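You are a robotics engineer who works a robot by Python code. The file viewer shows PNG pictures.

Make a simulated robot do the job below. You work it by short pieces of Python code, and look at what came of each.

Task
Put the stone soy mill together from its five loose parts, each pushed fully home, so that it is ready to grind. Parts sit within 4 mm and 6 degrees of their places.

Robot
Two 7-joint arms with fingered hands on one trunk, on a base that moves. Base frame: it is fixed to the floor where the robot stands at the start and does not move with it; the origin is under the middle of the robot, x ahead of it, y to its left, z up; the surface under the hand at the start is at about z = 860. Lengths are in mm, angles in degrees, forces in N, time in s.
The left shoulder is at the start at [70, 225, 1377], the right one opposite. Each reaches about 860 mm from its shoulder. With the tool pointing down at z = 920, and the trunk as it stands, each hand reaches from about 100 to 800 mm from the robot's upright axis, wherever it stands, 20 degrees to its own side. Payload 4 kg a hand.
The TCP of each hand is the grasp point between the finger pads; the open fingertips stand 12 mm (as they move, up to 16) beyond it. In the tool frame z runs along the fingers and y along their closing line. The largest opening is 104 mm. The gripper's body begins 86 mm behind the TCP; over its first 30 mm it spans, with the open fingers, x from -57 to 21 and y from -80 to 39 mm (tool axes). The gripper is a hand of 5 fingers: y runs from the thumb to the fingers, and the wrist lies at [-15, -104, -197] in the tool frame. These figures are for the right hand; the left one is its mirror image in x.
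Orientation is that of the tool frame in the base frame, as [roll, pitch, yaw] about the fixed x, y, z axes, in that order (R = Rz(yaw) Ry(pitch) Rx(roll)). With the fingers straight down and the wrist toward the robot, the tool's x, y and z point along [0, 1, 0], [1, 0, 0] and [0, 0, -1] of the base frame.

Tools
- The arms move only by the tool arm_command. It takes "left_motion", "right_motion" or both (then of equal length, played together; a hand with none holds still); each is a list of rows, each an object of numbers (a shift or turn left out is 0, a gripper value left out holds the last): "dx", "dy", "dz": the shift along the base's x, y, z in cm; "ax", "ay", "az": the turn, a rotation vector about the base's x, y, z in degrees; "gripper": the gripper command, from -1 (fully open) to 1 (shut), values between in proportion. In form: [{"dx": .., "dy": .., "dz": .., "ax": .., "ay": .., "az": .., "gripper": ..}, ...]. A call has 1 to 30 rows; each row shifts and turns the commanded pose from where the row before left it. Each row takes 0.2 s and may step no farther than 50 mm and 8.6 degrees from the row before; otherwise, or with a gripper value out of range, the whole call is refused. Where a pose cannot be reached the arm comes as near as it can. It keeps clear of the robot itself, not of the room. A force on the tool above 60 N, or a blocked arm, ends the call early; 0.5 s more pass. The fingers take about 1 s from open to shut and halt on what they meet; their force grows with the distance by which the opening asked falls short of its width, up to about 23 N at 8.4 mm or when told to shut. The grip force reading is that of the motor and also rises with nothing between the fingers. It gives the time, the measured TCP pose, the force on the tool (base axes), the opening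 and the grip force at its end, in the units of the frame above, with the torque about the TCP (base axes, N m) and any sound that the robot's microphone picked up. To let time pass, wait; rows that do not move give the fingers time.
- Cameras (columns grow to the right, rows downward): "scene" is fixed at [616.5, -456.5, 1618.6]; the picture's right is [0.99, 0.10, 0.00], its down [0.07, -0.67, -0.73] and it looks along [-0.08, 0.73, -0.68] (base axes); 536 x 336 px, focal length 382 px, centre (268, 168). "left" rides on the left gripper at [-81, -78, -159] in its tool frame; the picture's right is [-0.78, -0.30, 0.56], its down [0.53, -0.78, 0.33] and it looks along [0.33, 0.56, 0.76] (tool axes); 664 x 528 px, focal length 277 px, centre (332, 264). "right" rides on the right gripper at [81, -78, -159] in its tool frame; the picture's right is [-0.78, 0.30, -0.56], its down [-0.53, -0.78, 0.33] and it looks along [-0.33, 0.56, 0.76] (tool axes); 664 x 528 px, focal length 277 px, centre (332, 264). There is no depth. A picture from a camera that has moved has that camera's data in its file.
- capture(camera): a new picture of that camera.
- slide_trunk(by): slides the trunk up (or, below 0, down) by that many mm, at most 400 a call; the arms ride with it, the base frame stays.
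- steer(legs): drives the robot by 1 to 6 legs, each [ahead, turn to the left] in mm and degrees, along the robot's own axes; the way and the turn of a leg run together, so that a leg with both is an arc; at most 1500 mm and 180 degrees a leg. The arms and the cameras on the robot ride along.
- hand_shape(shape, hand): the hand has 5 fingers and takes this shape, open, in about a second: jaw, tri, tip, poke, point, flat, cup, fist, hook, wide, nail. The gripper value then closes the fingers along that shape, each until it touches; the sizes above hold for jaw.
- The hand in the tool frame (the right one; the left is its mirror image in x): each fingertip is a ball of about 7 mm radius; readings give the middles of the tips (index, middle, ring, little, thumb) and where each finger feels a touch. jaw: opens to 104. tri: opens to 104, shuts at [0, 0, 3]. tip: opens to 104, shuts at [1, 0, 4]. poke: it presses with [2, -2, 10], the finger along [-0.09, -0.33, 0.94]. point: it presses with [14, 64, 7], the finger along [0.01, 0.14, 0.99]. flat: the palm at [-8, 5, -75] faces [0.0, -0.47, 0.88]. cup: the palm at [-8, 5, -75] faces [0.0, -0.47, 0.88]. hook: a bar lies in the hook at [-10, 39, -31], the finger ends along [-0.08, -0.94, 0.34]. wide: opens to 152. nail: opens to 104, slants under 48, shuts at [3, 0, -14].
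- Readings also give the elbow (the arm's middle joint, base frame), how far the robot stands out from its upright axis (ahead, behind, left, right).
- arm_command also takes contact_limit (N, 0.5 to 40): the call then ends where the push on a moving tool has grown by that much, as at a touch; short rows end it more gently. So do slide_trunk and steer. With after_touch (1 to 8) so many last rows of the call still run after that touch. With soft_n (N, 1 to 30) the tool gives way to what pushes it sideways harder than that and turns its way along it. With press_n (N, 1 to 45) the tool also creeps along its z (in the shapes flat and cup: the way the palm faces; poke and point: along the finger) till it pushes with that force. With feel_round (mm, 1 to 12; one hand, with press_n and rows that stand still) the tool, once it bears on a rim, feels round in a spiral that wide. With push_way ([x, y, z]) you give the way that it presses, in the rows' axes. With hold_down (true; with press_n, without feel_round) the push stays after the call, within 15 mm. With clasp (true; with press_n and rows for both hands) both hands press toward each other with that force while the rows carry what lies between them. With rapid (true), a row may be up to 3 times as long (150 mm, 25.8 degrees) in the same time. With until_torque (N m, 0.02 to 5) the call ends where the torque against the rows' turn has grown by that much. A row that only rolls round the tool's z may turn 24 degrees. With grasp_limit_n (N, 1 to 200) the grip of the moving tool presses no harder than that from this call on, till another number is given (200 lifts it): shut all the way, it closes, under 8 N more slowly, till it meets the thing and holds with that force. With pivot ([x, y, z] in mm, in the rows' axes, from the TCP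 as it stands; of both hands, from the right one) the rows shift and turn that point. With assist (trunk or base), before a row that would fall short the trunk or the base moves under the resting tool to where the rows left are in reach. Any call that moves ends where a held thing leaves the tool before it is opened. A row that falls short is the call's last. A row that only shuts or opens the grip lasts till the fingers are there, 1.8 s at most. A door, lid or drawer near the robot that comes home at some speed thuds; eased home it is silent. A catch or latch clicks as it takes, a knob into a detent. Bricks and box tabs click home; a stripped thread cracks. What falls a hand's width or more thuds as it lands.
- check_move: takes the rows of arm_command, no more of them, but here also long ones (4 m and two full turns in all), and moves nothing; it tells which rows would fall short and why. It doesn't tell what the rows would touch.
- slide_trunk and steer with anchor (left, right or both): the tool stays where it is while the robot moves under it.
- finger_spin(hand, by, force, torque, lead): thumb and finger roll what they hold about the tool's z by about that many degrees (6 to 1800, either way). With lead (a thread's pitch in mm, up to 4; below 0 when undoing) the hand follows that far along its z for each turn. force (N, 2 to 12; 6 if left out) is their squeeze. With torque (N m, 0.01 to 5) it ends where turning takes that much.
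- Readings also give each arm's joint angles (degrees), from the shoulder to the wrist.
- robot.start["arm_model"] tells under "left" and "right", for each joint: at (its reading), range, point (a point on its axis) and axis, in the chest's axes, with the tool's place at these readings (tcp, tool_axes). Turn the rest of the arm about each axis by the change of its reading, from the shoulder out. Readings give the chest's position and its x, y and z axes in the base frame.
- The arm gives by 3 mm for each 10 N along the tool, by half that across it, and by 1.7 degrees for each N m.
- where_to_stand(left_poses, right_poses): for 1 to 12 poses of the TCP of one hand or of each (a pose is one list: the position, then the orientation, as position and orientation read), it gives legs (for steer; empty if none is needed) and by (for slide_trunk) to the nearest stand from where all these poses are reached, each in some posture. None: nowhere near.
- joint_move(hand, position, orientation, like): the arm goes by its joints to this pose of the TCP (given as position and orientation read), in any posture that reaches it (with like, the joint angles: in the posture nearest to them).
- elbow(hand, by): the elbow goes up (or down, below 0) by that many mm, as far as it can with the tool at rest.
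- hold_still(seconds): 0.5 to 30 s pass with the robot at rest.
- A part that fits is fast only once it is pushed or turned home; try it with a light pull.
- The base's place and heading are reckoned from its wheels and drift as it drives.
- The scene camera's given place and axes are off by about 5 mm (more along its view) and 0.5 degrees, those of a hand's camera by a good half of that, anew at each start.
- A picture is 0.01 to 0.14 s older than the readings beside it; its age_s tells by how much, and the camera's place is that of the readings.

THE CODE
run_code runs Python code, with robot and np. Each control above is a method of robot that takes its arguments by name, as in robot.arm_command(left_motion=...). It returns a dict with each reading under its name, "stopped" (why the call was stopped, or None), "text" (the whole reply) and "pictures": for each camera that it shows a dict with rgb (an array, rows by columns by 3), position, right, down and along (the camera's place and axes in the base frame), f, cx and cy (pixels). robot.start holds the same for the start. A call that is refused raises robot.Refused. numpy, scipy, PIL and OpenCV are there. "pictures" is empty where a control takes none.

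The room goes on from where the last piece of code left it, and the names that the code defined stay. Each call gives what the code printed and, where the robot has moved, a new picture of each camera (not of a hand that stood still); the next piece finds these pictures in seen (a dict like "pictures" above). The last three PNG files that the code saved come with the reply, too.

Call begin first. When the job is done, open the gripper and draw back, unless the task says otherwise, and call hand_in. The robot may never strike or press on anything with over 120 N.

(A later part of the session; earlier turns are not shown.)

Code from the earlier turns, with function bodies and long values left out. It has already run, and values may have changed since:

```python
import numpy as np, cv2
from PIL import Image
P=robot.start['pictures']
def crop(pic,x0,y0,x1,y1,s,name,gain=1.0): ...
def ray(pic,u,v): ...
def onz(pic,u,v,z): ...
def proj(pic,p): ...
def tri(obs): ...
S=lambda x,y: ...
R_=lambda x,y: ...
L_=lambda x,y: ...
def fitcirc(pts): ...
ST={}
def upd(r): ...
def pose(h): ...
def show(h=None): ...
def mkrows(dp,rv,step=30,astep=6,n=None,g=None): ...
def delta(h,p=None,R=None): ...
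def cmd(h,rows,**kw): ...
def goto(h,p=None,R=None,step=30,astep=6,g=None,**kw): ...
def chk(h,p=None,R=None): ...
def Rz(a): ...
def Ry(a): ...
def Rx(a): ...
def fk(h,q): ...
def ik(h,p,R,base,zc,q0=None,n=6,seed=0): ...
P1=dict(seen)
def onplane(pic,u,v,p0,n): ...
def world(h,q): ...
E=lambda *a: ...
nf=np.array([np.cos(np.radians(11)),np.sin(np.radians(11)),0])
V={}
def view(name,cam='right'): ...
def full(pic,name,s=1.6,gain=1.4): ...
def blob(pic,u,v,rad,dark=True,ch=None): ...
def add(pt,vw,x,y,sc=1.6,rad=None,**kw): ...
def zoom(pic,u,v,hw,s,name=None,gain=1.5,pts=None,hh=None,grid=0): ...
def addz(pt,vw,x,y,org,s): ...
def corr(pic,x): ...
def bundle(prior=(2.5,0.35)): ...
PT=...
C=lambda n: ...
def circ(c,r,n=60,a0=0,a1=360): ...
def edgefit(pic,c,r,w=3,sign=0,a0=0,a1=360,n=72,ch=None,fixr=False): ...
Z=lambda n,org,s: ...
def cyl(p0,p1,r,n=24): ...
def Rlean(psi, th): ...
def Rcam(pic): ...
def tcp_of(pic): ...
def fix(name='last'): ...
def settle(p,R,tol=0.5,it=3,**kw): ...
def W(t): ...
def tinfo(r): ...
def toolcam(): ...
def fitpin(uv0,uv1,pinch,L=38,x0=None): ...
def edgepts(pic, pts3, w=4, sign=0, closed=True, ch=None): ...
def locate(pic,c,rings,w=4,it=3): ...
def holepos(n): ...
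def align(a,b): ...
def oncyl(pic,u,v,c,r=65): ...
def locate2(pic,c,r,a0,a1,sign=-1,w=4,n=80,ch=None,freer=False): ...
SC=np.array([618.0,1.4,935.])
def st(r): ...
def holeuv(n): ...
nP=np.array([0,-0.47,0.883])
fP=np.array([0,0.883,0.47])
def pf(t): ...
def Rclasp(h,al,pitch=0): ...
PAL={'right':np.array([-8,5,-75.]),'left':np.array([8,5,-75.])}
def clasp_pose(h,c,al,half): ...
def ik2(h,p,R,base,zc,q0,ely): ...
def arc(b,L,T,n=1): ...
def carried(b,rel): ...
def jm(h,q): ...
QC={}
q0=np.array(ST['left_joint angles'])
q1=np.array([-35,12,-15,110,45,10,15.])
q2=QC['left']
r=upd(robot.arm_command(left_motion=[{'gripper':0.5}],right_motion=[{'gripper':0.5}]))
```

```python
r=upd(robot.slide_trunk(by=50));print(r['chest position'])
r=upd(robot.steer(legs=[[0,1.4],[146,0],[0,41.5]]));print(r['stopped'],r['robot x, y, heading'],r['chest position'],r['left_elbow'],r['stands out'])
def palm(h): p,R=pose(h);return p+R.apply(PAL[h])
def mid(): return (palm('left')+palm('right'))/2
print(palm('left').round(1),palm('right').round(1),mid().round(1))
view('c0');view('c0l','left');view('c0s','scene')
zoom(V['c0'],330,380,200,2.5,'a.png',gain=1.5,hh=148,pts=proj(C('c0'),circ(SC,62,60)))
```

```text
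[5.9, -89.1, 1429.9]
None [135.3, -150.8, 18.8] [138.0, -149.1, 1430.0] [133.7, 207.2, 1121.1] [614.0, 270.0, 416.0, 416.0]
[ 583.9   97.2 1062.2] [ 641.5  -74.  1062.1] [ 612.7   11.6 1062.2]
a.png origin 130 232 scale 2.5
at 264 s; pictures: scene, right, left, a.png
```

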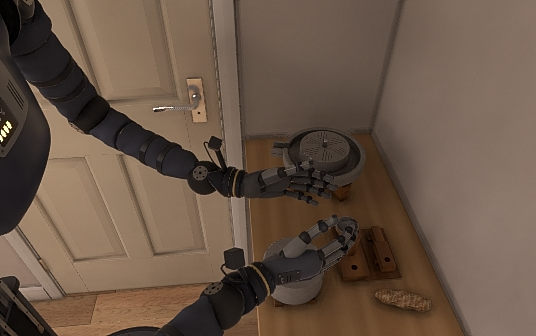

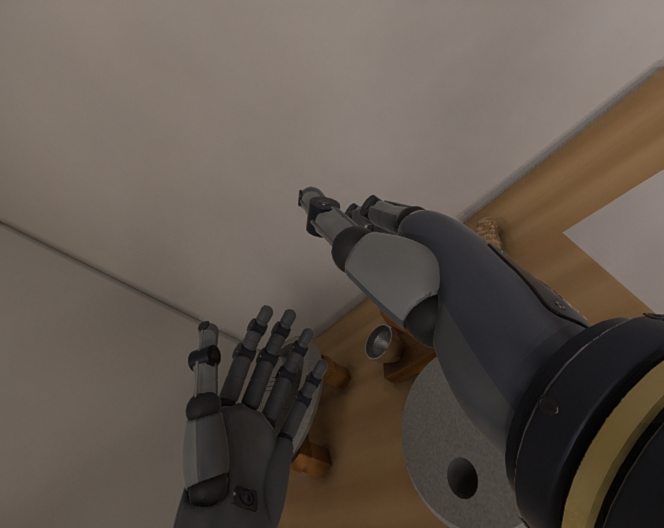

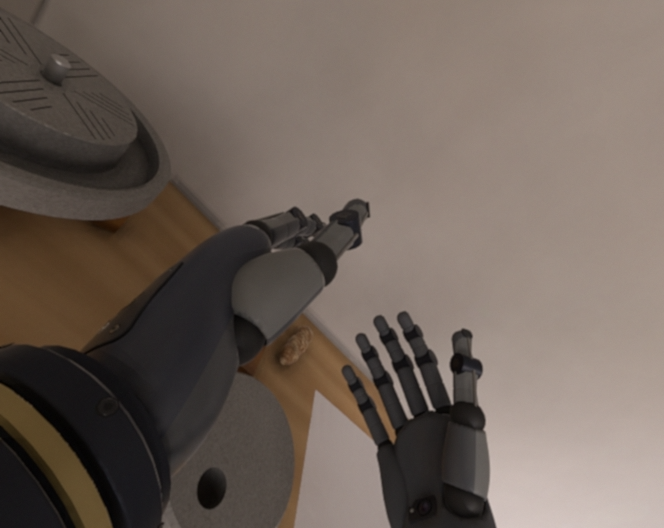

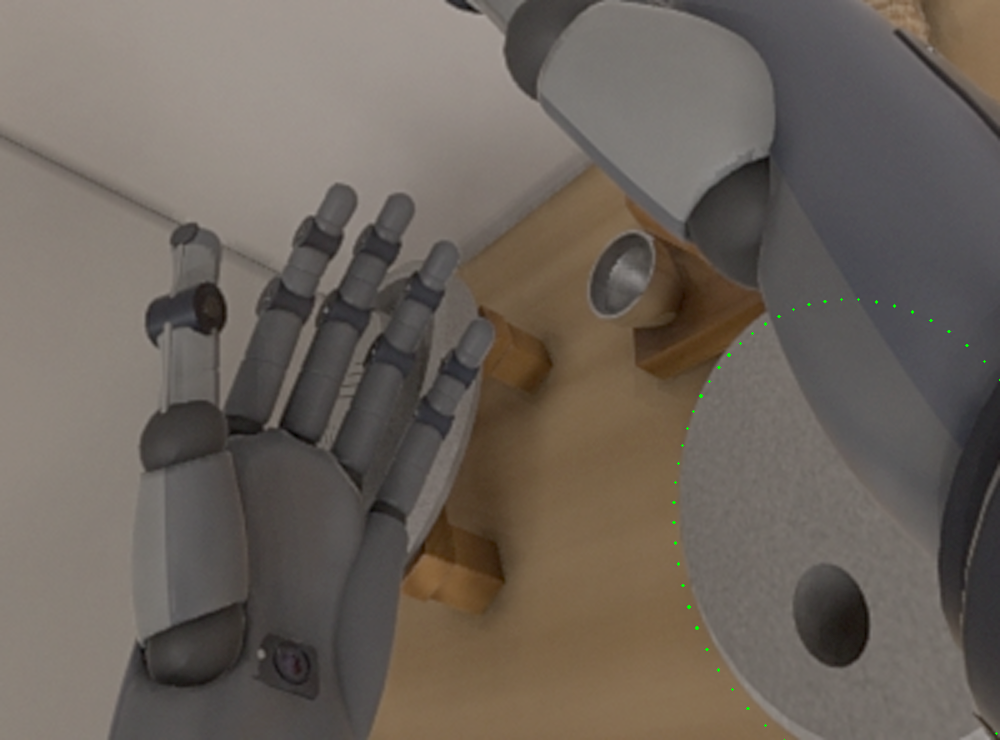

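```python
print('feed',onz(C('c0'),462.4,478,935).round(1),onz(V['c0l'],211,488,935).round(1),tri([(C('c0'),462.4,478),(V['c0l'],211,488)]))
def lp(x,f,n): # left palm coords (x up) -> world
    p,R=pose('left');return p+R.apply(PAL['left']+np.array([-x,0,0])+f*fP+n*nP)
f1,e1,pts1=edgefit(C('c0'),[620,-2,932.5],65,6,-1,a0=20,a1=150,ch=[-0.5,0,1],fixr=True);print(f1,e1)
f2,e2,pts2=edgefit(V['c0l'],[620,-2,932.5],65,7,-1,a0=-140,a1=-10,ch=[-0.5,0,1],fixr=True);print(f2,e2)
grid=[lp(x,f,0) for x in (-40,-20,0,20) for f in (-40,-20,0,20)]
zoom(V['c0'],330,400,180,2.8,'a.png',gain=1.6,hh=128,pts=proj(C('c0'),np.r_[circ([*f1[:2],932.5],65,60),grid,[lp(0,0,0)+[0,0,1],lp(0,0,0)+[1,0,0]]]))
zoom(V['c0l'],300,420,180,2.8,'b.png',gain=1.6,hh=108,pts=proj(V['c0l'],circ([*f2[:2],932.5],65,60)))
```

```text
feed [587.4   3.4 935. ] [584.8  -1.  935. ] (array([5.851e+02, 5.000e-01, 9.380e+02]), [[1.5, 3.2], [1.5, -3.2]])
[622.54  -1.24  65.  ] 0.12
[619.98  -7.25  65.  ] 0.37
a.png origin 150 272 scale 2.8
b.png origin 120 312 scale 2.8
at 264 s; pictures: a.png, b.png
```

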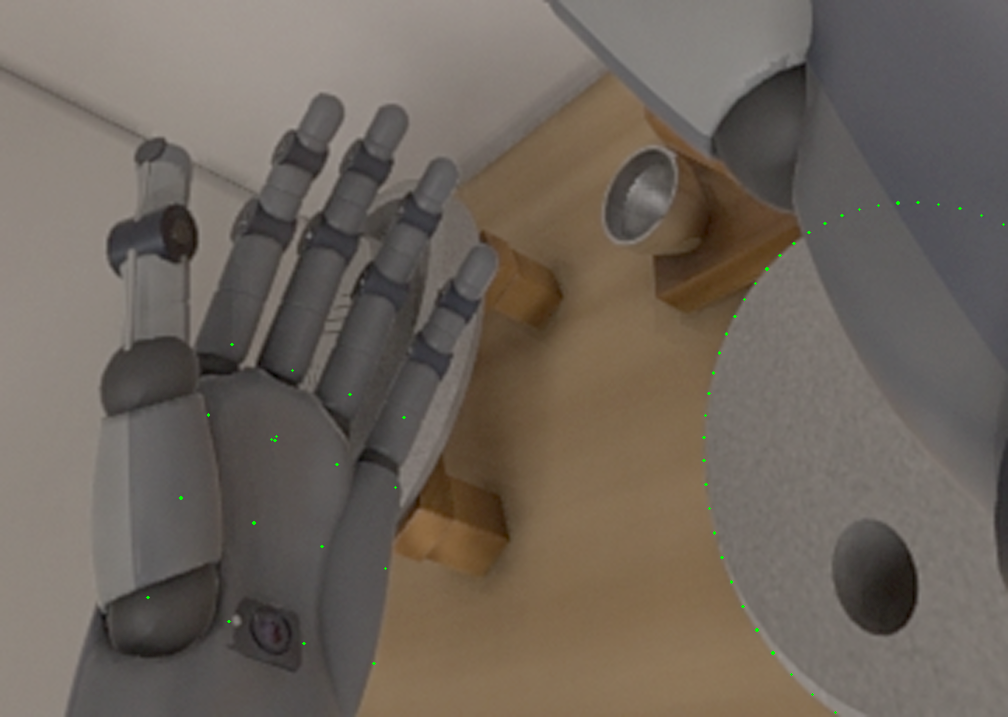

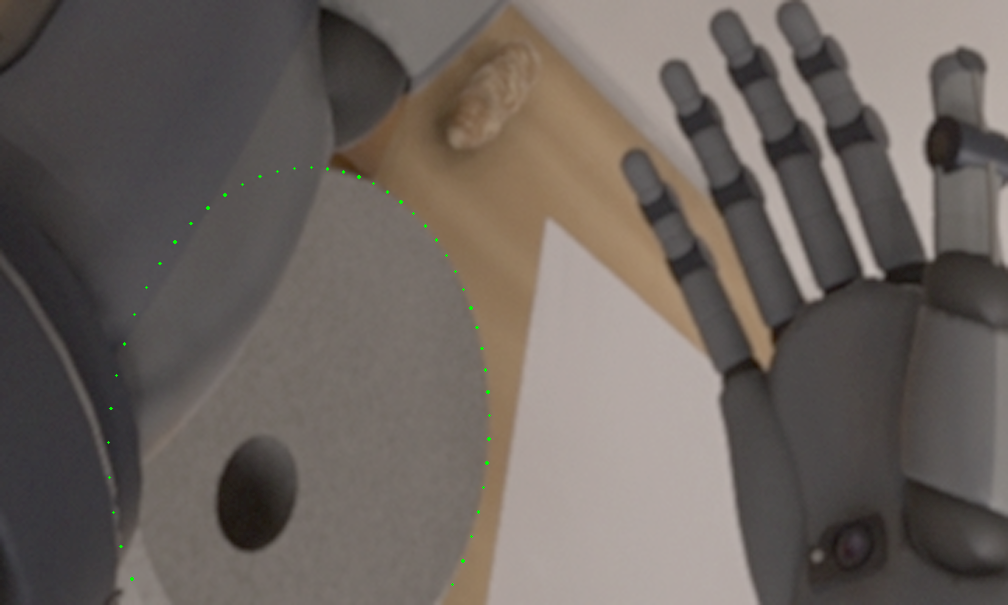

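```python
print('battens',[onz(C('a0'),180+x/3.6,220+y/3.6,875).round() for x,y in [(90,265),(20,610),(8,693)]],[onz(C('w0'),180+x/5,245+y/5,875).round() for x,y in [(222,182),(165,800)]],[onz(C('v4'),x/1.6,y/1.6,875).round() for x,y in [(178,530),(367,600)]])
def both(dl,dr=None,step=10,rv=(0,0,0),n=None,tail=0,**kw):
    dr=dl if dr is None else dr
    n=n or max(1,int(np.ceil(max(np.linalg.norm(dl),np.linalg.norm(dr))/step)))
    return upd(robot.arm_command(left_motion=mkrows(dl,rv,n=n)+[{}]*tail,right_motion=mkrows(dr,rv,n=n)+[{}]*tail,**kw))
al=18.8;fw=np.array([np.cos(np.radians(al)),np.sin(np.radians(al)),0]);lat=np.array([-fw[1],fw[0],0])
S0=np.array([621.5,-3,935])
dp=S0+12*fw-mid();dp[2]=0
r=both(dp,step=8);print(mid().round(1),r['left_elbow'],r['stands out'])
r=upd(robot.slide_trunk(by=-(mid()[2]-1000)));print(mid().round(1),r['stopped'])
r=upd(robot.slide_trunk(by=-(mid()[2]-936),contact_limit=5));print(mid().round(1),r['stopped'],r['trunk travel left (down, up)']);show()
```

```text
battens [array([647.,  70., 875.]), array([578.,  55., 875.]), array([565.,  51., 875.])] [array([564.,  50., 875.]), array([589., -64., 875.])] [array([653.,  68., 875.]), array([679., -41., 875.])]
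[ 631.9    1.1 1062.2] [152.3, 197.5, 1116.5] [630.0, 270.0, 399.0, 428.0]
[ 631.8    1.3 1000. ] None
[632.6   1.1 935.6] None [-799.0, 141.0]
left [656.1, 32.2, 942.1] [154.6, 89.7, 111.3] F [-0.3, 0.4, 0.2] T [-0.01, 0.0, -0.01] gap 14.8 gf 0.1 J [7.7, 19.4, -43.3, 88.5, 81.1, 17.5, 29.5]
right [667.5, -10.3, 945.0] [3.1, -89.8, -102.5] F [-0.6, -0.4, -0.4] T [-0.02, 0.01, 0.03] gap 15.1 gf 0.1 J [7.8, 24.5, -43.7, 90.2, 78.4, 18.4, 36.4]
t 271.7 stopped None
at 272 s; pictures: scene, right, left
```

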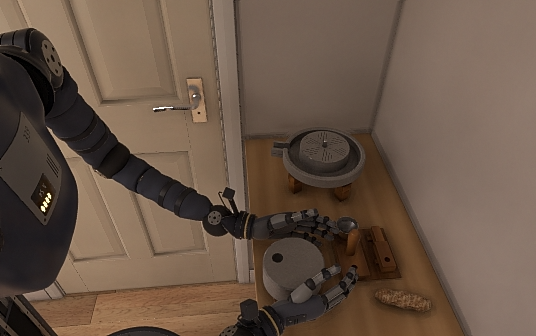

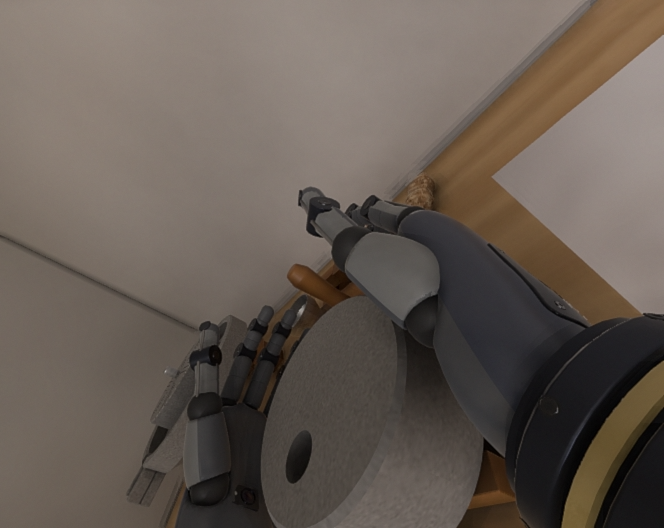

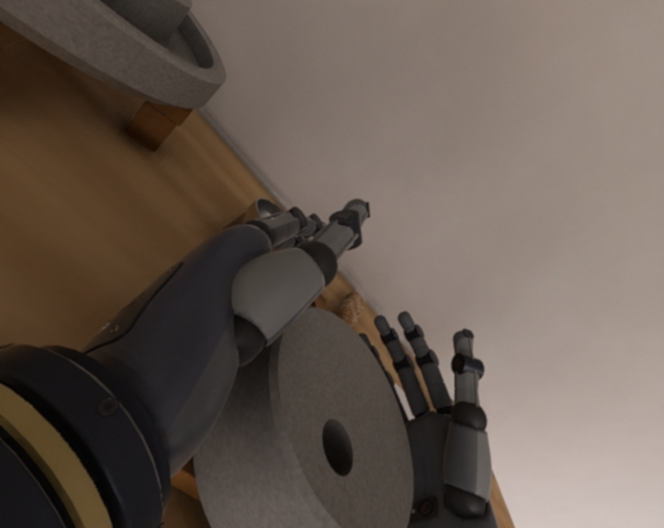

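```python
def cop(h,r=None):
    r=r or ST;F=np.array(r.get(h+'_mean force') or r[h+'_contact_force']);T=np.array(r[h+'_ft_torque'])*1000
    p,R=pose(h);c=p+np.cross(F,T)/(F@F);return F,c
for h,sg in [('left',-1),('right',1)]:
    r=cmd(h,mkrows(sg*lat*32,[0,0,0],2),contact_limit=4)
    r2=cmd(h,[{},{},{}])
    print(h,r['stopped'],'palm lat',((palm(h)-S0)@lat).round(1),'F',r2[h+'_mean force'],r2[h+'_ft_torque'],r2.get(h+'_touch'))
print(mid().round(1),np.linalg.norm(palm('left')-palm('right')).round(1))
```

```text
left None palm lat 60.7 F [-1.75, 2.94, 0.43] [0.13, 0.1, -0.08] None
right stopped in row 16 (right hand): the force on the tool changed by as much as was asked; the commanded pose now lies on the row's line, as far along as the tool got palm lat -63.1 F [0.7, -1.85, -0.14] [-0.1, -0.06, 0.08] None
[6.321e+02 1.000e-01 9.357e+02] 125.2
at 280 s; pictures: scene, right, left
```

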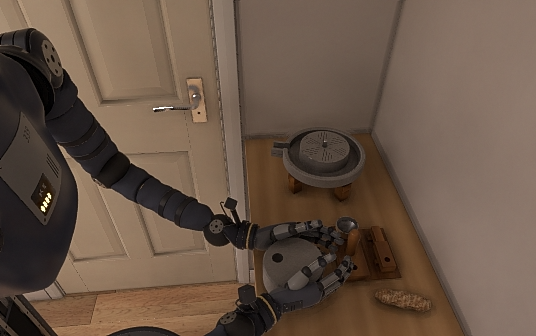

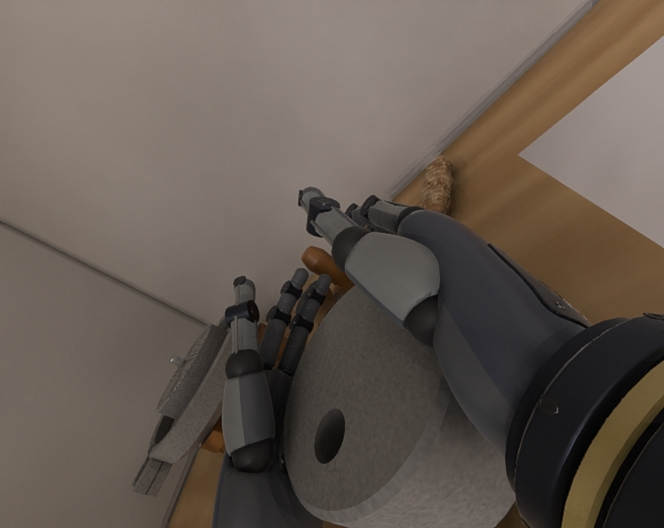

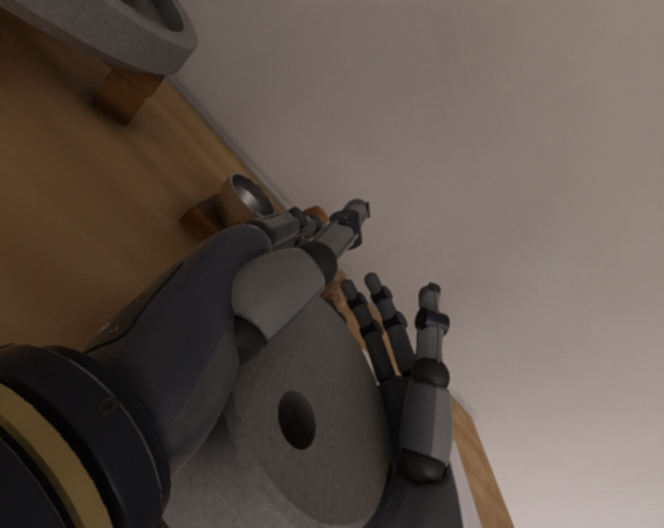

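```python
def piv(): return (mid()-12*fwv()+[0,0,-30]-pose('right')[0]).round(1).tolist()
def fwv():
    l=palm('left')-palm('right');l[2]=0;l/=np.linalg.norm(l);return np.array([l[1],-l[0],0])
def st2(r):
    print(r['time_s'],'mid',mid().round(1),'gap',np.linalg.norm(palm('left')-palm('right')).round(1),'FL',r.get('left_mean force',r['left_contact_force']),'FR',r.get('right_mean force',r['right_contact_force']),'TL',r['left_ft_torque'],'TR',r['right_ft_torque'],r.get('left_touch'),r.get('right_touch'),r['stopped'])
r=upd(robot.arm_command(left_motion=[{}]*10,right_motion=[{}]*10,clasp=True,press_n=35,pivot=piv()));st2(r);print(r['text'][-500:])
view('d0')
r=both([0,0,12],step=1.5,tail=3,clasp=True,press_n=35,pivot=piv());st2(r)
view('d1')
r=upd(robot.hold_still(seconds=3));st2(r);view('d2')
for n in ['d0','d1','d2']: print(np.round(blob(V[n],329,436,40),1))
ims=[np.array(zoom(V[n],370,400,150,2,hh=125,gain=1.6)) for n in ['d0','d1','d2']]
Image.fromarray(np.hstack(ims)).save('a.png')
```

```text
282.9 mid [615.8  48.9 945.1] gap 139.4 FL [-0.11, -0.08, 0.16] FR [1.0, -3.23, -1.39] TL [-0.03, -0.02, 0.02] TR [-0.04, -0.09, 0.1] None None None
[53.7, 41.3, -35.7]]
right_joint angles: [5.9, 11.9, -39.9, 88.0, 82.4, 14.3, 20.7]
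right_elbow: [339.5, -372.9, 983.0]
left joints allow a turn about the tool's z of: [260.0, 0.0]
right joints allow a turn about the tool's z of: [0.0, -360.0]
trunk travel left (down, up): [-801.0, 139.0]
robot x, y, heading: [135.3, -150.8, 18.8]
stands out: [629.0, 270.0, 420.0, 355.0]
chest position: [137.2, -149.3, 1305.8]
chest axes: [[0.9472, 0.3206, -0.0002], [-0.3206, 0.9472, 0.0001], [0.0002, 0.0, 1.0]]
285.4 mid [ 615.    50.6 1022.5] gap 137.7 FL [-0.17, -0.07, 0.13] FR [-0.49, 0.16, 0.39] TL [0.01, 0.02, 0.0] TR [-0.01, 0.0, 0.03] None None None
288.4 mid [ 615.1   50.5 1022.4] gap 137.6 FL [0.09, 0.0, 0.08] FR [0.08, 0.04, -0.01] TL [-0.06, 0.03, -0.02] TR [0.02, -0.04, 0.02] None None None
[341.5 432.   27.1  52.9]
[313.5 442.2  44.1  90.2]
[312.9 441.2  45.7  87.1]
at 288 s; pictures: scene, right, left, a.png
```

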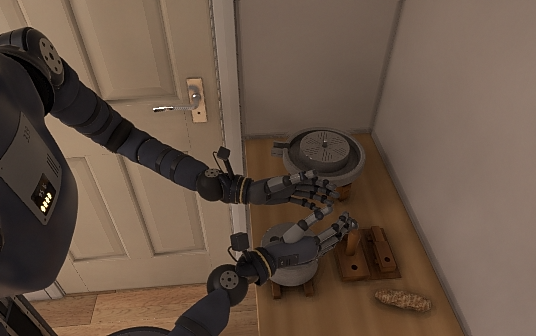

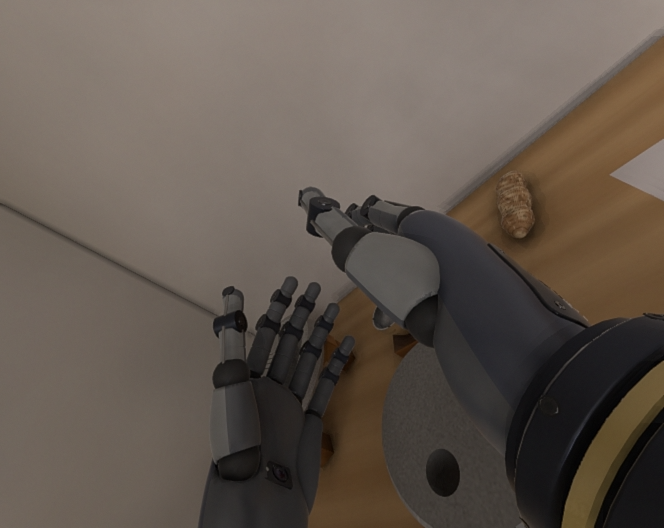

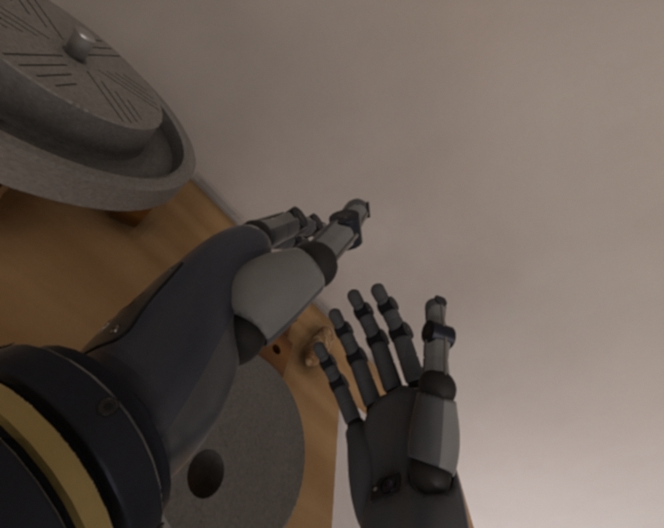

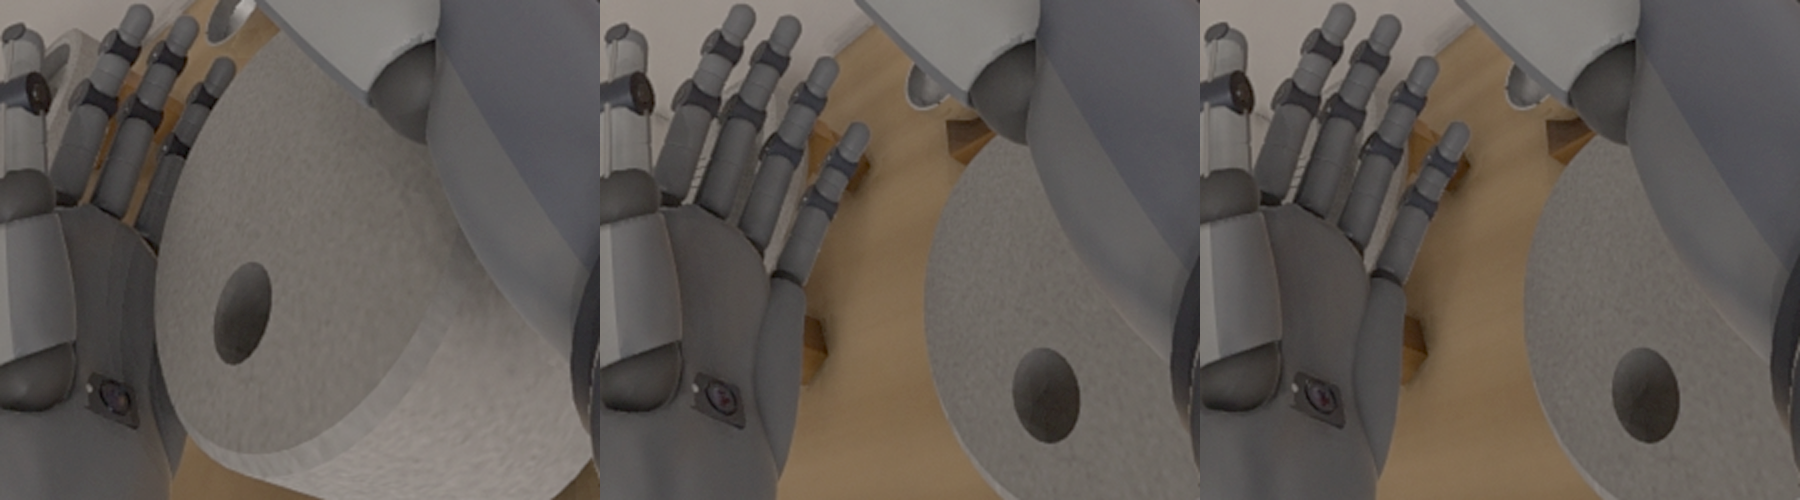

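```python
show()
r=both(22*lat+[0,0,25],-22*lat+[0,0,25],step=8)
view('e0');view('e0l','left');view('e0s','scene')
f1,e1,pts1=edgefit(C('e0'),[607,38,932.5],65,8,-1,a0=20,a1=150,ch=[-0.5,0,1],fixr=True);print(f1,e1)
f2,e2,pts2=edgefit(V['e0l'],[605,33,932.5],65,8,-1,a0=-140,a1=-10,ch=[-0.5,0,1],fixr=True);print(f2,e2)
zoom(V['e0'],400,400,180,2.8,'a.png',gain=1.6,hh=128,pts=proj(C('e0'),circ([*f1[:2],932.5],65,60)))
ims=[np.array(zoom(p,335,250,90,5,hh=70,gain=1.5)) for p in [P['scene'],V['e0s']]]
Image.fromarray(np.hstack(ims)).save('b.png')
```

```text
left [644.2, 60.5, 1030.0] [159.8, 89.3, 116.5] F [0.1, -0.1, 0.2] T [-0.06, 0.03, -0.02] gap 14.8 gf 0.1 J [11.9, 30.7, -45.5, 106.4, 125.7, 22.2, -6.6]
right [644.3, 60.2, 1029.9] [88.7, -89.8, 172.0] F [-0.6, 0.1, -0.3] T [0.02, -0.04, 0.02] gap 15.1 gf 0.1 J [11.5, 18.1, -45.9, 102.2, 126.7, 23.4, -17.4]
t 288.4 stopped None
[613.51  41.11  65.  ] 0.14
[609.94  33.63  65.  ] 0.44
a.png origin 220 272 scale 2.8
at 291 s; pictures: scene, right, left, a.png, b.png
```

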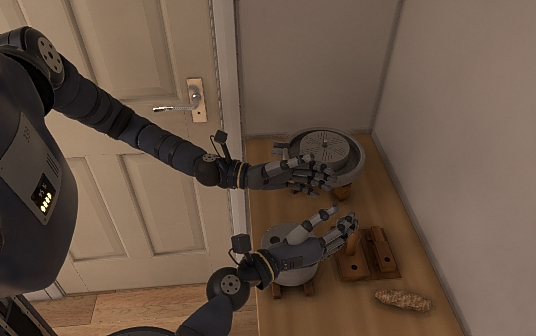

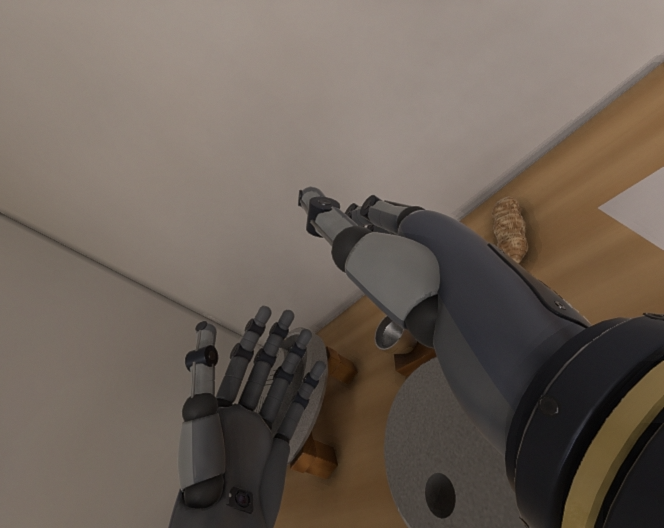

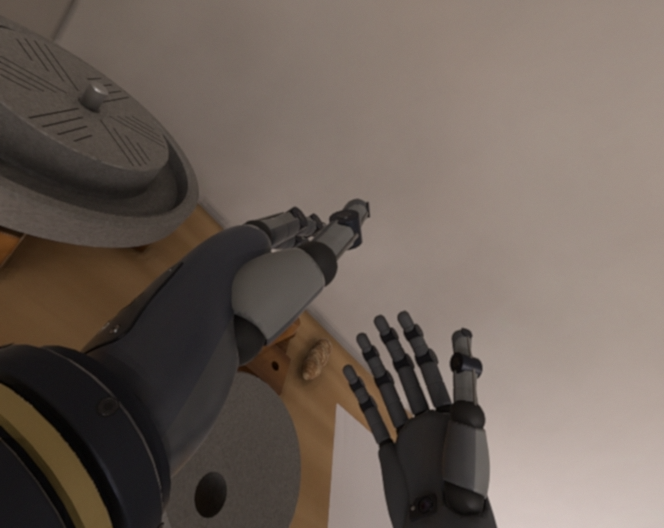

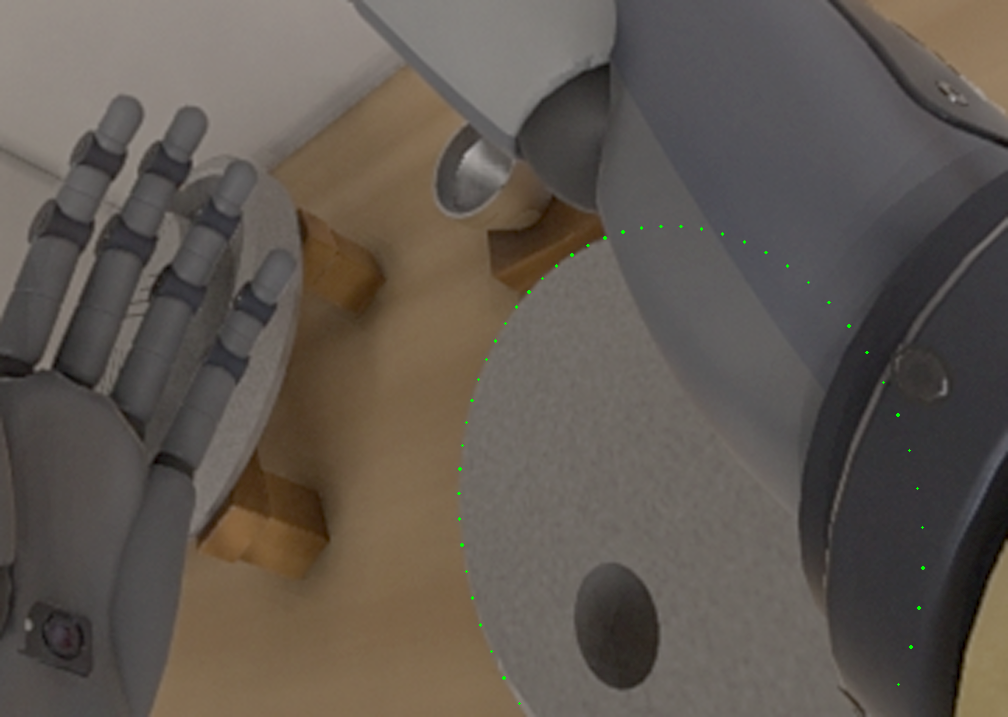

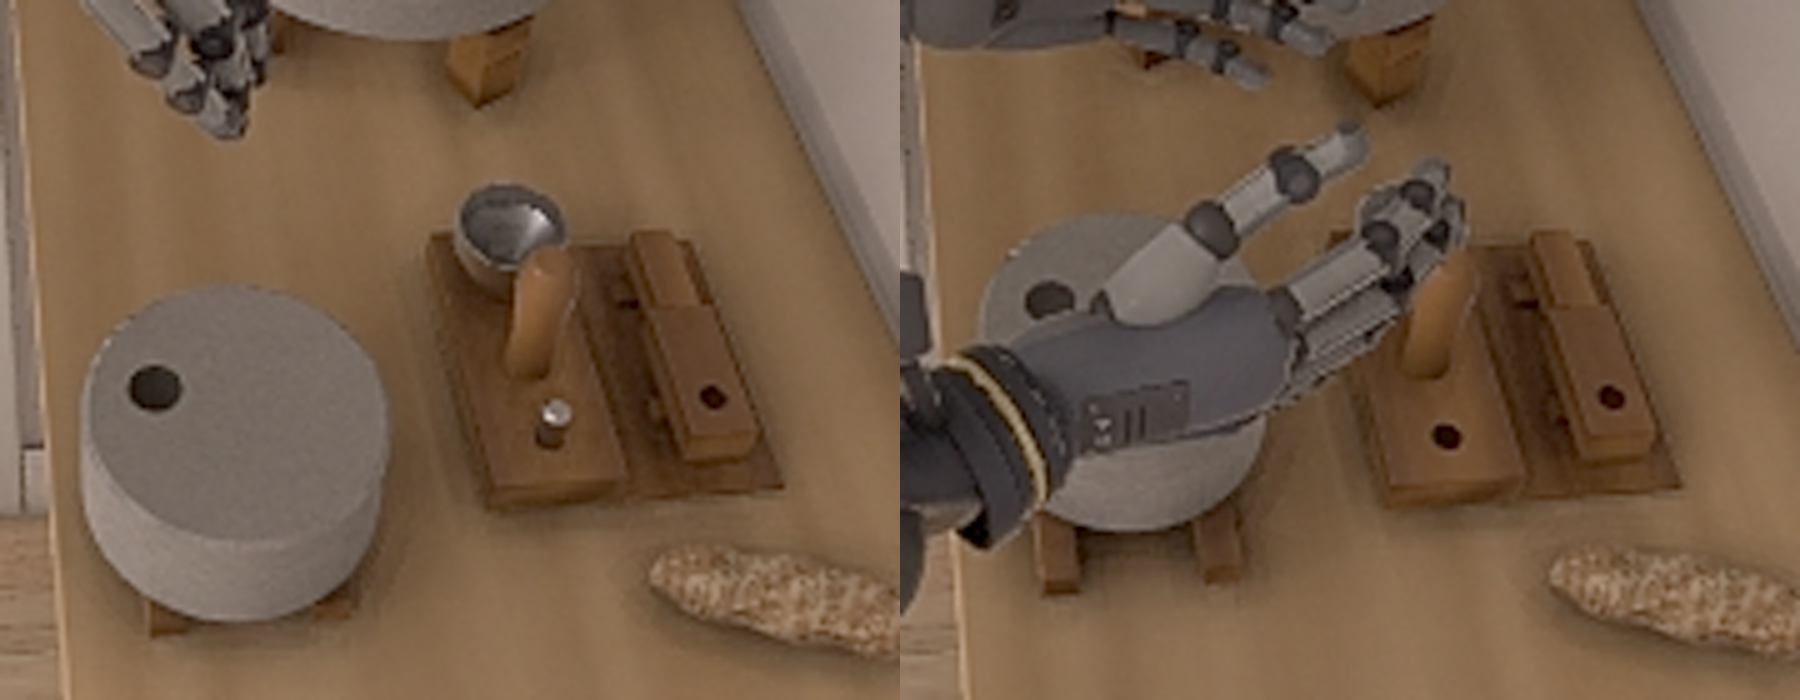

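```python
r=upd(robot.slide_trunk(by=100))
for h in ['right','left']:
    p,R=clasp_pose(h,[522,0,936],0,81);QC[h],e,pts=ik2(h,p,R,(0,0,0),1302,[5,19,-42,94,90,17,18],335);jm(h,QC[h])
r=upd(robot.steer(legs=[[0,2.8]]));print(r['robot x, y, heading'],mid().round(1))
view('e1');view('e1l','left')
f1,e1,pts1=edgefit(C('e1'),[613,40,932.5],65,8,-1,a0=20,a1=150,ch=[-0.5,0,1],fixr=True);print(f1,e1)
f2,e2,pts2=edgefit(V['e1l'],[610,34,932.5],65,8,-1,a0=-140,a1=-10,ch=[-0.5,0,1],fixr=True);print(f2,e2)
fw=fwv();lat=np.array([-fw[1],fw[0],0]);S0=np.array([*(f1[:2]*0.8+f2[:2]*0.2),935])
dp=S0+11*fw-mid();dp[2]=0;print('shift',dp.round(1))
r=both(dp,step=4)
r=upd(robot.slide_trunk(by=-(mid()[2]-1015)));print(mid().round(1),r['stopped'])
r=upd(robot.slide_trunk(by=-(mid()[2]-936),contact_limit=4));print(mid().round(1),r['stopped'],r['trunk travel left (down, up)']);show()
```

```text
right None [10.0, 21.4, -46.1, 88.0, 82.6, 19.6, 31.2] [376.0, -418.2, 1099.9] [634.0, 270.0, 487.0, 411.0]
left None [9.8, 21.7, -45.8, 88.6, 83.4, 19.3, 30.2] [158.7, 211.8, 1100.9] [635.0, 270.0, 413.0, 411.0]
[135.2, -148.3, 21.5] [ 623.2   44.5 1037.5]
[613.21  42.44  65.  ] 0.2
[610.02  34.62  65.  ] 0.39
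shift [-0.4  0.4  0. ]
[ 622.9   43.6 1015.9] None
[622.9  43.5 937.1] None [-798.0, 142.0]
left [646.6, 66.6, 945.9] [70.4, 89.8, 30.0] F [0.5, 0.4, 0.4] T [-0.02, 0.01, -0.01] gap 14.8 gf 0.2 J [9.9, 21.9, -45.9, 88.5, 83.0, 19.4, 30.8]
right [656.6, 43.1, 944.8] [5.2, -89.7, -101.8] F [0.2, 0.5, 0.1] T [-0.01, 0.04, 0.02] gap 15.1 gf 0.1 J [10.1, 21.3, -46.1, 87.9, 82.7, 19.7, 31.0]
t 303.4 stopped None
at 303 s; pictures: scene, right, left
```

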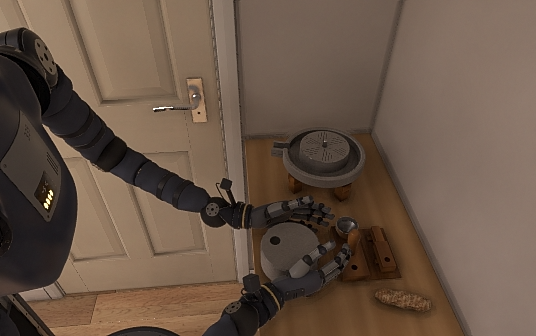

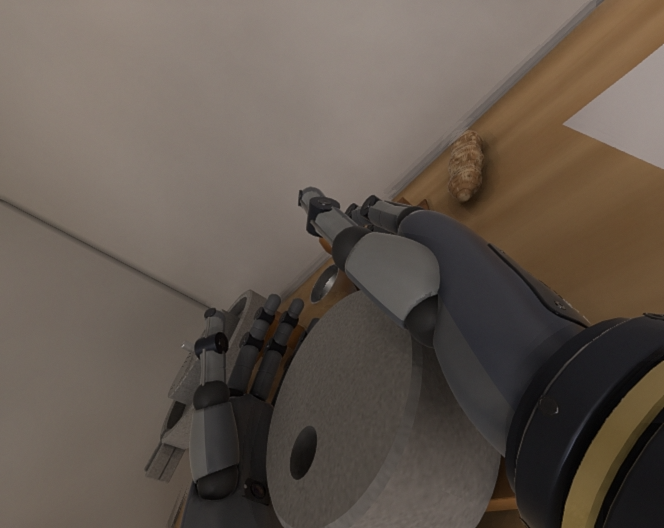

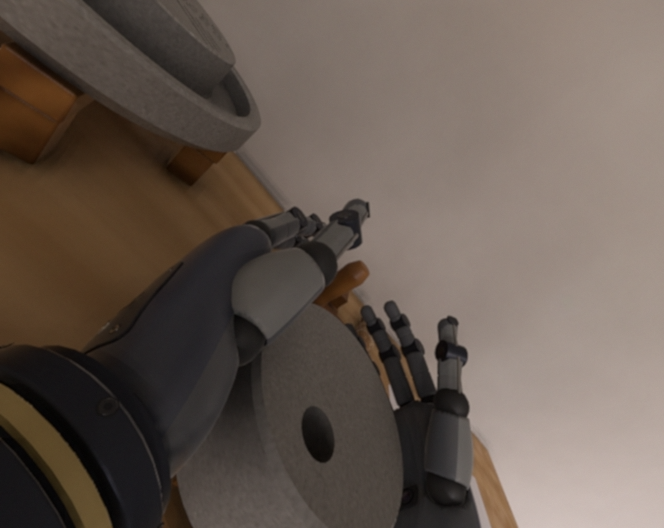

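```python
for h,sg in [('left',-1),('right',1)]:
    r=cmd(h,mkrows(sg*lat*23,[0,0,0],1.5),contact_limit=3)
    r2=cmd(h,[{},{},{}])
    print(h,r['stopped'],'palm lat',((palm(h)-S0)@lat).round(1),'F',r2[h+'_mean force'],r2[h+'_ft_torque'],r2.get(h+'_touch'))
for i in range(10):
    r=both(-1.5*lat,1.5*lat,n=1,tail=3);st2(r)
    sq=(np.array(r['left_mean force'])-r['right_mean force'])@lat/2
    if sq>33 or r['stopped']:break
print(sq)
```

```text
left None palm lat 60.2 F [-0.46, 3.2, 0.6] [0.11, 0.08, -0.14] None
right stopped in row 15 (right hand): the force on the tool changed by as much as was asked; the commanded pose now lies on the row's line, as far along as the tool got palm lat -65.7 F [0.79, -1.61, -0.11] [-0.03, -0.01, 0.07] None
312.7 mid [623.6  42.1 935.4] gap 124.9 FL [-0.7, 2.93, 0.43] FR [0.52, -2.31, 0.34] TL [0.15, 0.07, -0.18] TR [-0.09, -0.03, 0.12] None None None
313.6 mid [624.2  42.5 935.6] gap 123.9 FL [-2.23, 3.75, -0.99] FR [1.82, -4.53, 0.47] TL [0.1, 0.06, -0.24] TR [-0.22, -0.09, 0.24] None None None
314.5 mid [624.2  42.  935.6] gap 122.6 FL [-3.26, 5.93, -1.17] FR [2.0, -6.32, 0.45] TL [0.14, 0.03, -0.29] TR [-0.3, -0.07, 0.28] None None None
315.4 mid [624.1  42.5 935.3] gap 121.1 FL [-4.06, 7.27, 0.08] FR [1.84, -8.4, 0.47] TL [0.27, 0.11, -0.37] TR [-0.45, -0.05, 0.3] None None None
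316.3 mid [624.1  43.2 935.5] gap 121.8 FL [-5.21, 8.92, -0.16] FR [3.15, -11.09, -0.17] TL [0.32, 0.19, -0.42] TR [-0.41, -0.11, 0.44] None None None
317.2 mid [623.8  42.2 935.7] gap 119.1 FL [-6.88, 11.78, 0.46] FR [3.96, -12.87, -0.09] TL [0.48, 0.3, -0.53] TR [-0.46, -0.14, 0.57] None None None
318.1 mid [623.8  42.4 935.8] gap 118.6 FL [-8.78, 13.54, 1.22] FR [4.92, -14.61, -0.41] TL [0.58, 0.36, -0.57] TR [-0.53, -0.22, 0.64] None None None
319.0 mid [623.9  42.4 935.7] gap 120.1 FL [-8.98, 15.19, 0.87] FR [5.51, -17.22, -0.08] TL [0.64, 0.47, -0.62] TR [-0.58, -0.24, 0.82] None None None
319.9 mid [623.8  42.5 935.6] gap 119.6 FL [-10.75, 17.37, 0.72] FR [6.28, -18.77, -0.73] TL [0.69, 0.42, -0.71] TR [-0.57, -0.28, 0.88] None None None
320.8 mid [624.   42.4 935.7] gap 119.2 FL [-11.67, 19.95, 0.19] FR [7.21, -20.5, -1.63] TL [0.71, 0.41, -0.84] TR [-0.67, -0.29, 0.98] None None None
22.281710771375128
at 321 s; pictures: scene, right, left
```

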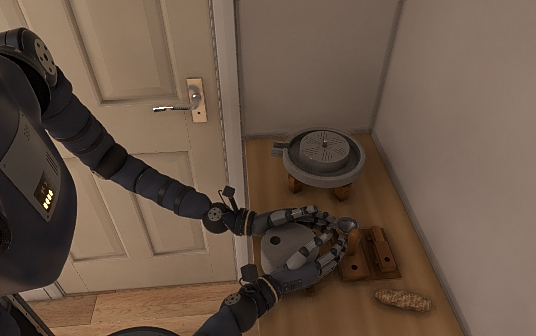

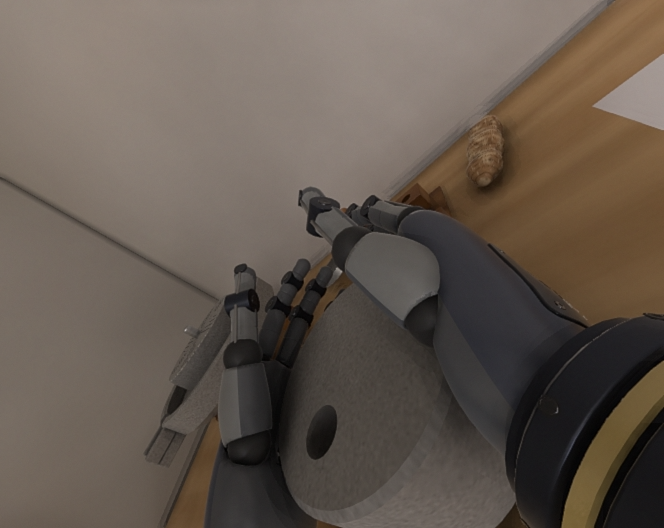

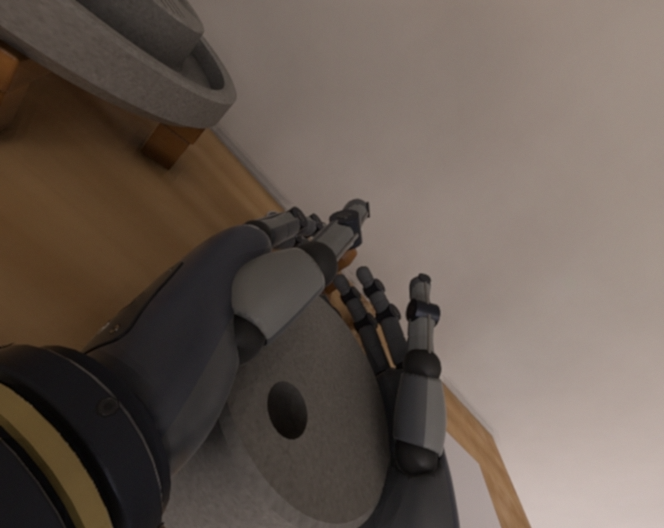

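```python
for i in range(8):
    r=both(-2*lat,2*lat,n=2,tail=3)
    sq=(np.array(r['left_mean force'])-r['right_mean force'])@lat/2
    if sq>37 or r['stopped']:break
st2(r);print(sq)
def feed(n,u,v):
    return np.round(blob(V[n],u,v,36),1)
view('f0');print(feed('f0',321,432))
r=upd(robot.slide_trunk(by=22));st2(r)
for i in range(3):
    r=upd(robot.hold_still(seconds=2));st2(r);view('f1');print(feed('f1',321,432))
ims=[np.array(zoom(V[n],370,400,150,3,hh=125,gain=1.6)) for n in ['f0','f1']]
Image.fromarray(np.hstack(ims)).save('a.png')
```

```text
326.3 mid [623.9  43.3 935.7] gap 115.6 FL [-17.87, 34.12, 0.96] FR [10.86, -35.63, -1.18] TL [1.12, 0.64, -1.42] TR [-1.12, -0.39, 1.45] None None None
37.714767571420026
[320.3 429.7  27.6  55.9]
327.3 mid [627.6  42.6 953.4] gap 117.1 FL [-13.3, 35.0, -9.5] FR [14.5, -35.1, -9.7] TL [0.75, -0.15, -1.67] TR [-0.39, -0.61, 1.72] None None None
329.4 mid [627.8  42.7 953.5] gap 117.2 FL [-13.89, 34.82, -8.99] FR [14.23, -35.24, -10.32] TL [0.74, -0.12, -1.64] TR [-0.39, -0.63, 1.68] None None None
[322.7 429.8  27.4  55.2]
331.4 mid [627.8  42.7 953.4] gap 117.2 FL [-13.93, 34.84, -9.34] FR [13.91, -34.83, -10.16] TL [0.73, -0.09, -1.66] TR [-0.38, -0.63, 1.72] None None None
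[322.8 430.2  27.4  54.6]
333.4 mid [627.8  42.7 953.4] gap 117.2 FL [-13.94, 34.82, -8.94] FR [13.9, -34.89, -10.03] TL [0.7, -0.1, -1.69] TR [-0.42, -0.59, 1.7] None None None
[322.8 430.1  27.5  54.8]
at 333 s; pictures: scene, right, left, a.png
```

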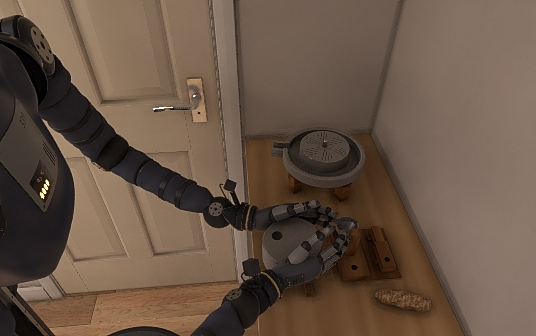

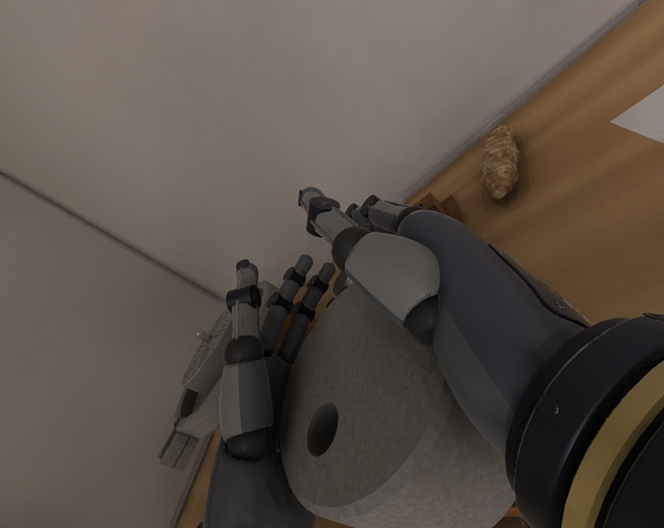

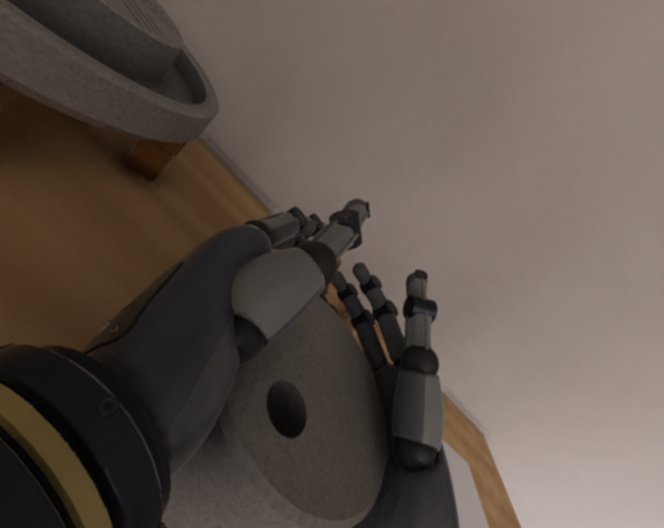

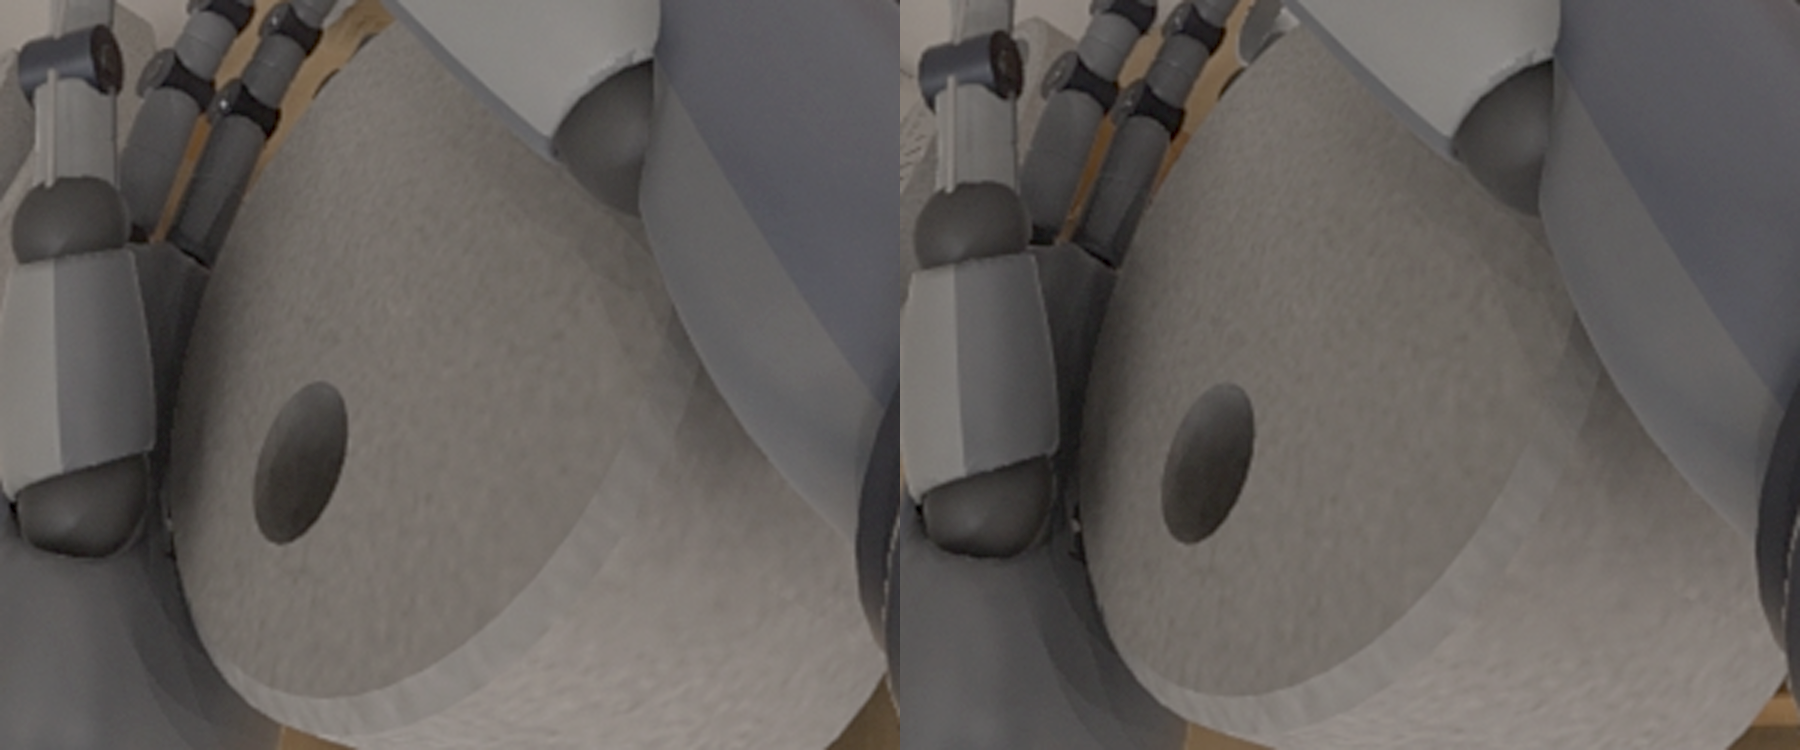

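```python
r=upd(robot.slide_trunk(by=118));st2(r);print(r['trunk travel left (down, up)'])
view('f2');view('f2l','left');print(feed('f2',321,432))
# basin geometry from the early views
for n in ['m1','m2','m3','k0']:
    c,_=locate(C(n),PT['bed'],[(64.9,0,-1,90)],w=5)
    for dz in [-19,-21,-23]:
        print(n,dz,(edgefit(C(n),c+[0,0,dz],95,6,1,a0=200,a1=500)[0]-[*c[:2],0]).round(1),end=' | ')
    print()
Sest=mid()-11*fwv()+[0,0,-1];print(Sest)
zoom(V['f2'],390,400,150,3.4,'a.png',hh=128,gain=1.6,pts=proj(C('f2'),np.r_[circ(Sest,62,90),circ(Sest-[0,0,3],65,90),circ(Sest-[0,0,60],65,90)]))
```

```text
335.4 mid [ 629.6   44.1 1071.5] gap 118.2 FL [-13.2, 35.1, -8.7] FR [14.4, -34.4, -10.1] TL [0.68, -0.08, -1.67] TR [-0.36, -0.62, 1.68] None None None
[-940.0, 0.0]
[323.2 429.6  27.2  54.9]
m1 -19 [-0.4  0.2 96.6] | m1 -21 [ 0.4  0.5 97.3] | m1 -23 [ 1.3  0.7 98.1] | 
m2 -19 [-0.3  0.  96.5] | m2 -21 [ 0.5  0.5 97.3] | m2 -23 [ 1.2  1.  98.1] | 
m3 -19 [-0.4  0.3 96.6] | m3 -21 [ 0.3  0.1 97.4] | m3 -23 [ 1.1  0.  98.2] | 
k0 -19 [-0.7  0.1 96.5] | k0 -21 [ 0.5  0.1 97.4] | k0 -23 [ 1.8  0.  98.4] | 
[ 619.33325998   40.06118666 1070.48859364]
a.png origin 240 272 scale 3.4
at 335 s; pictures: scene, right, left, a.png
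```

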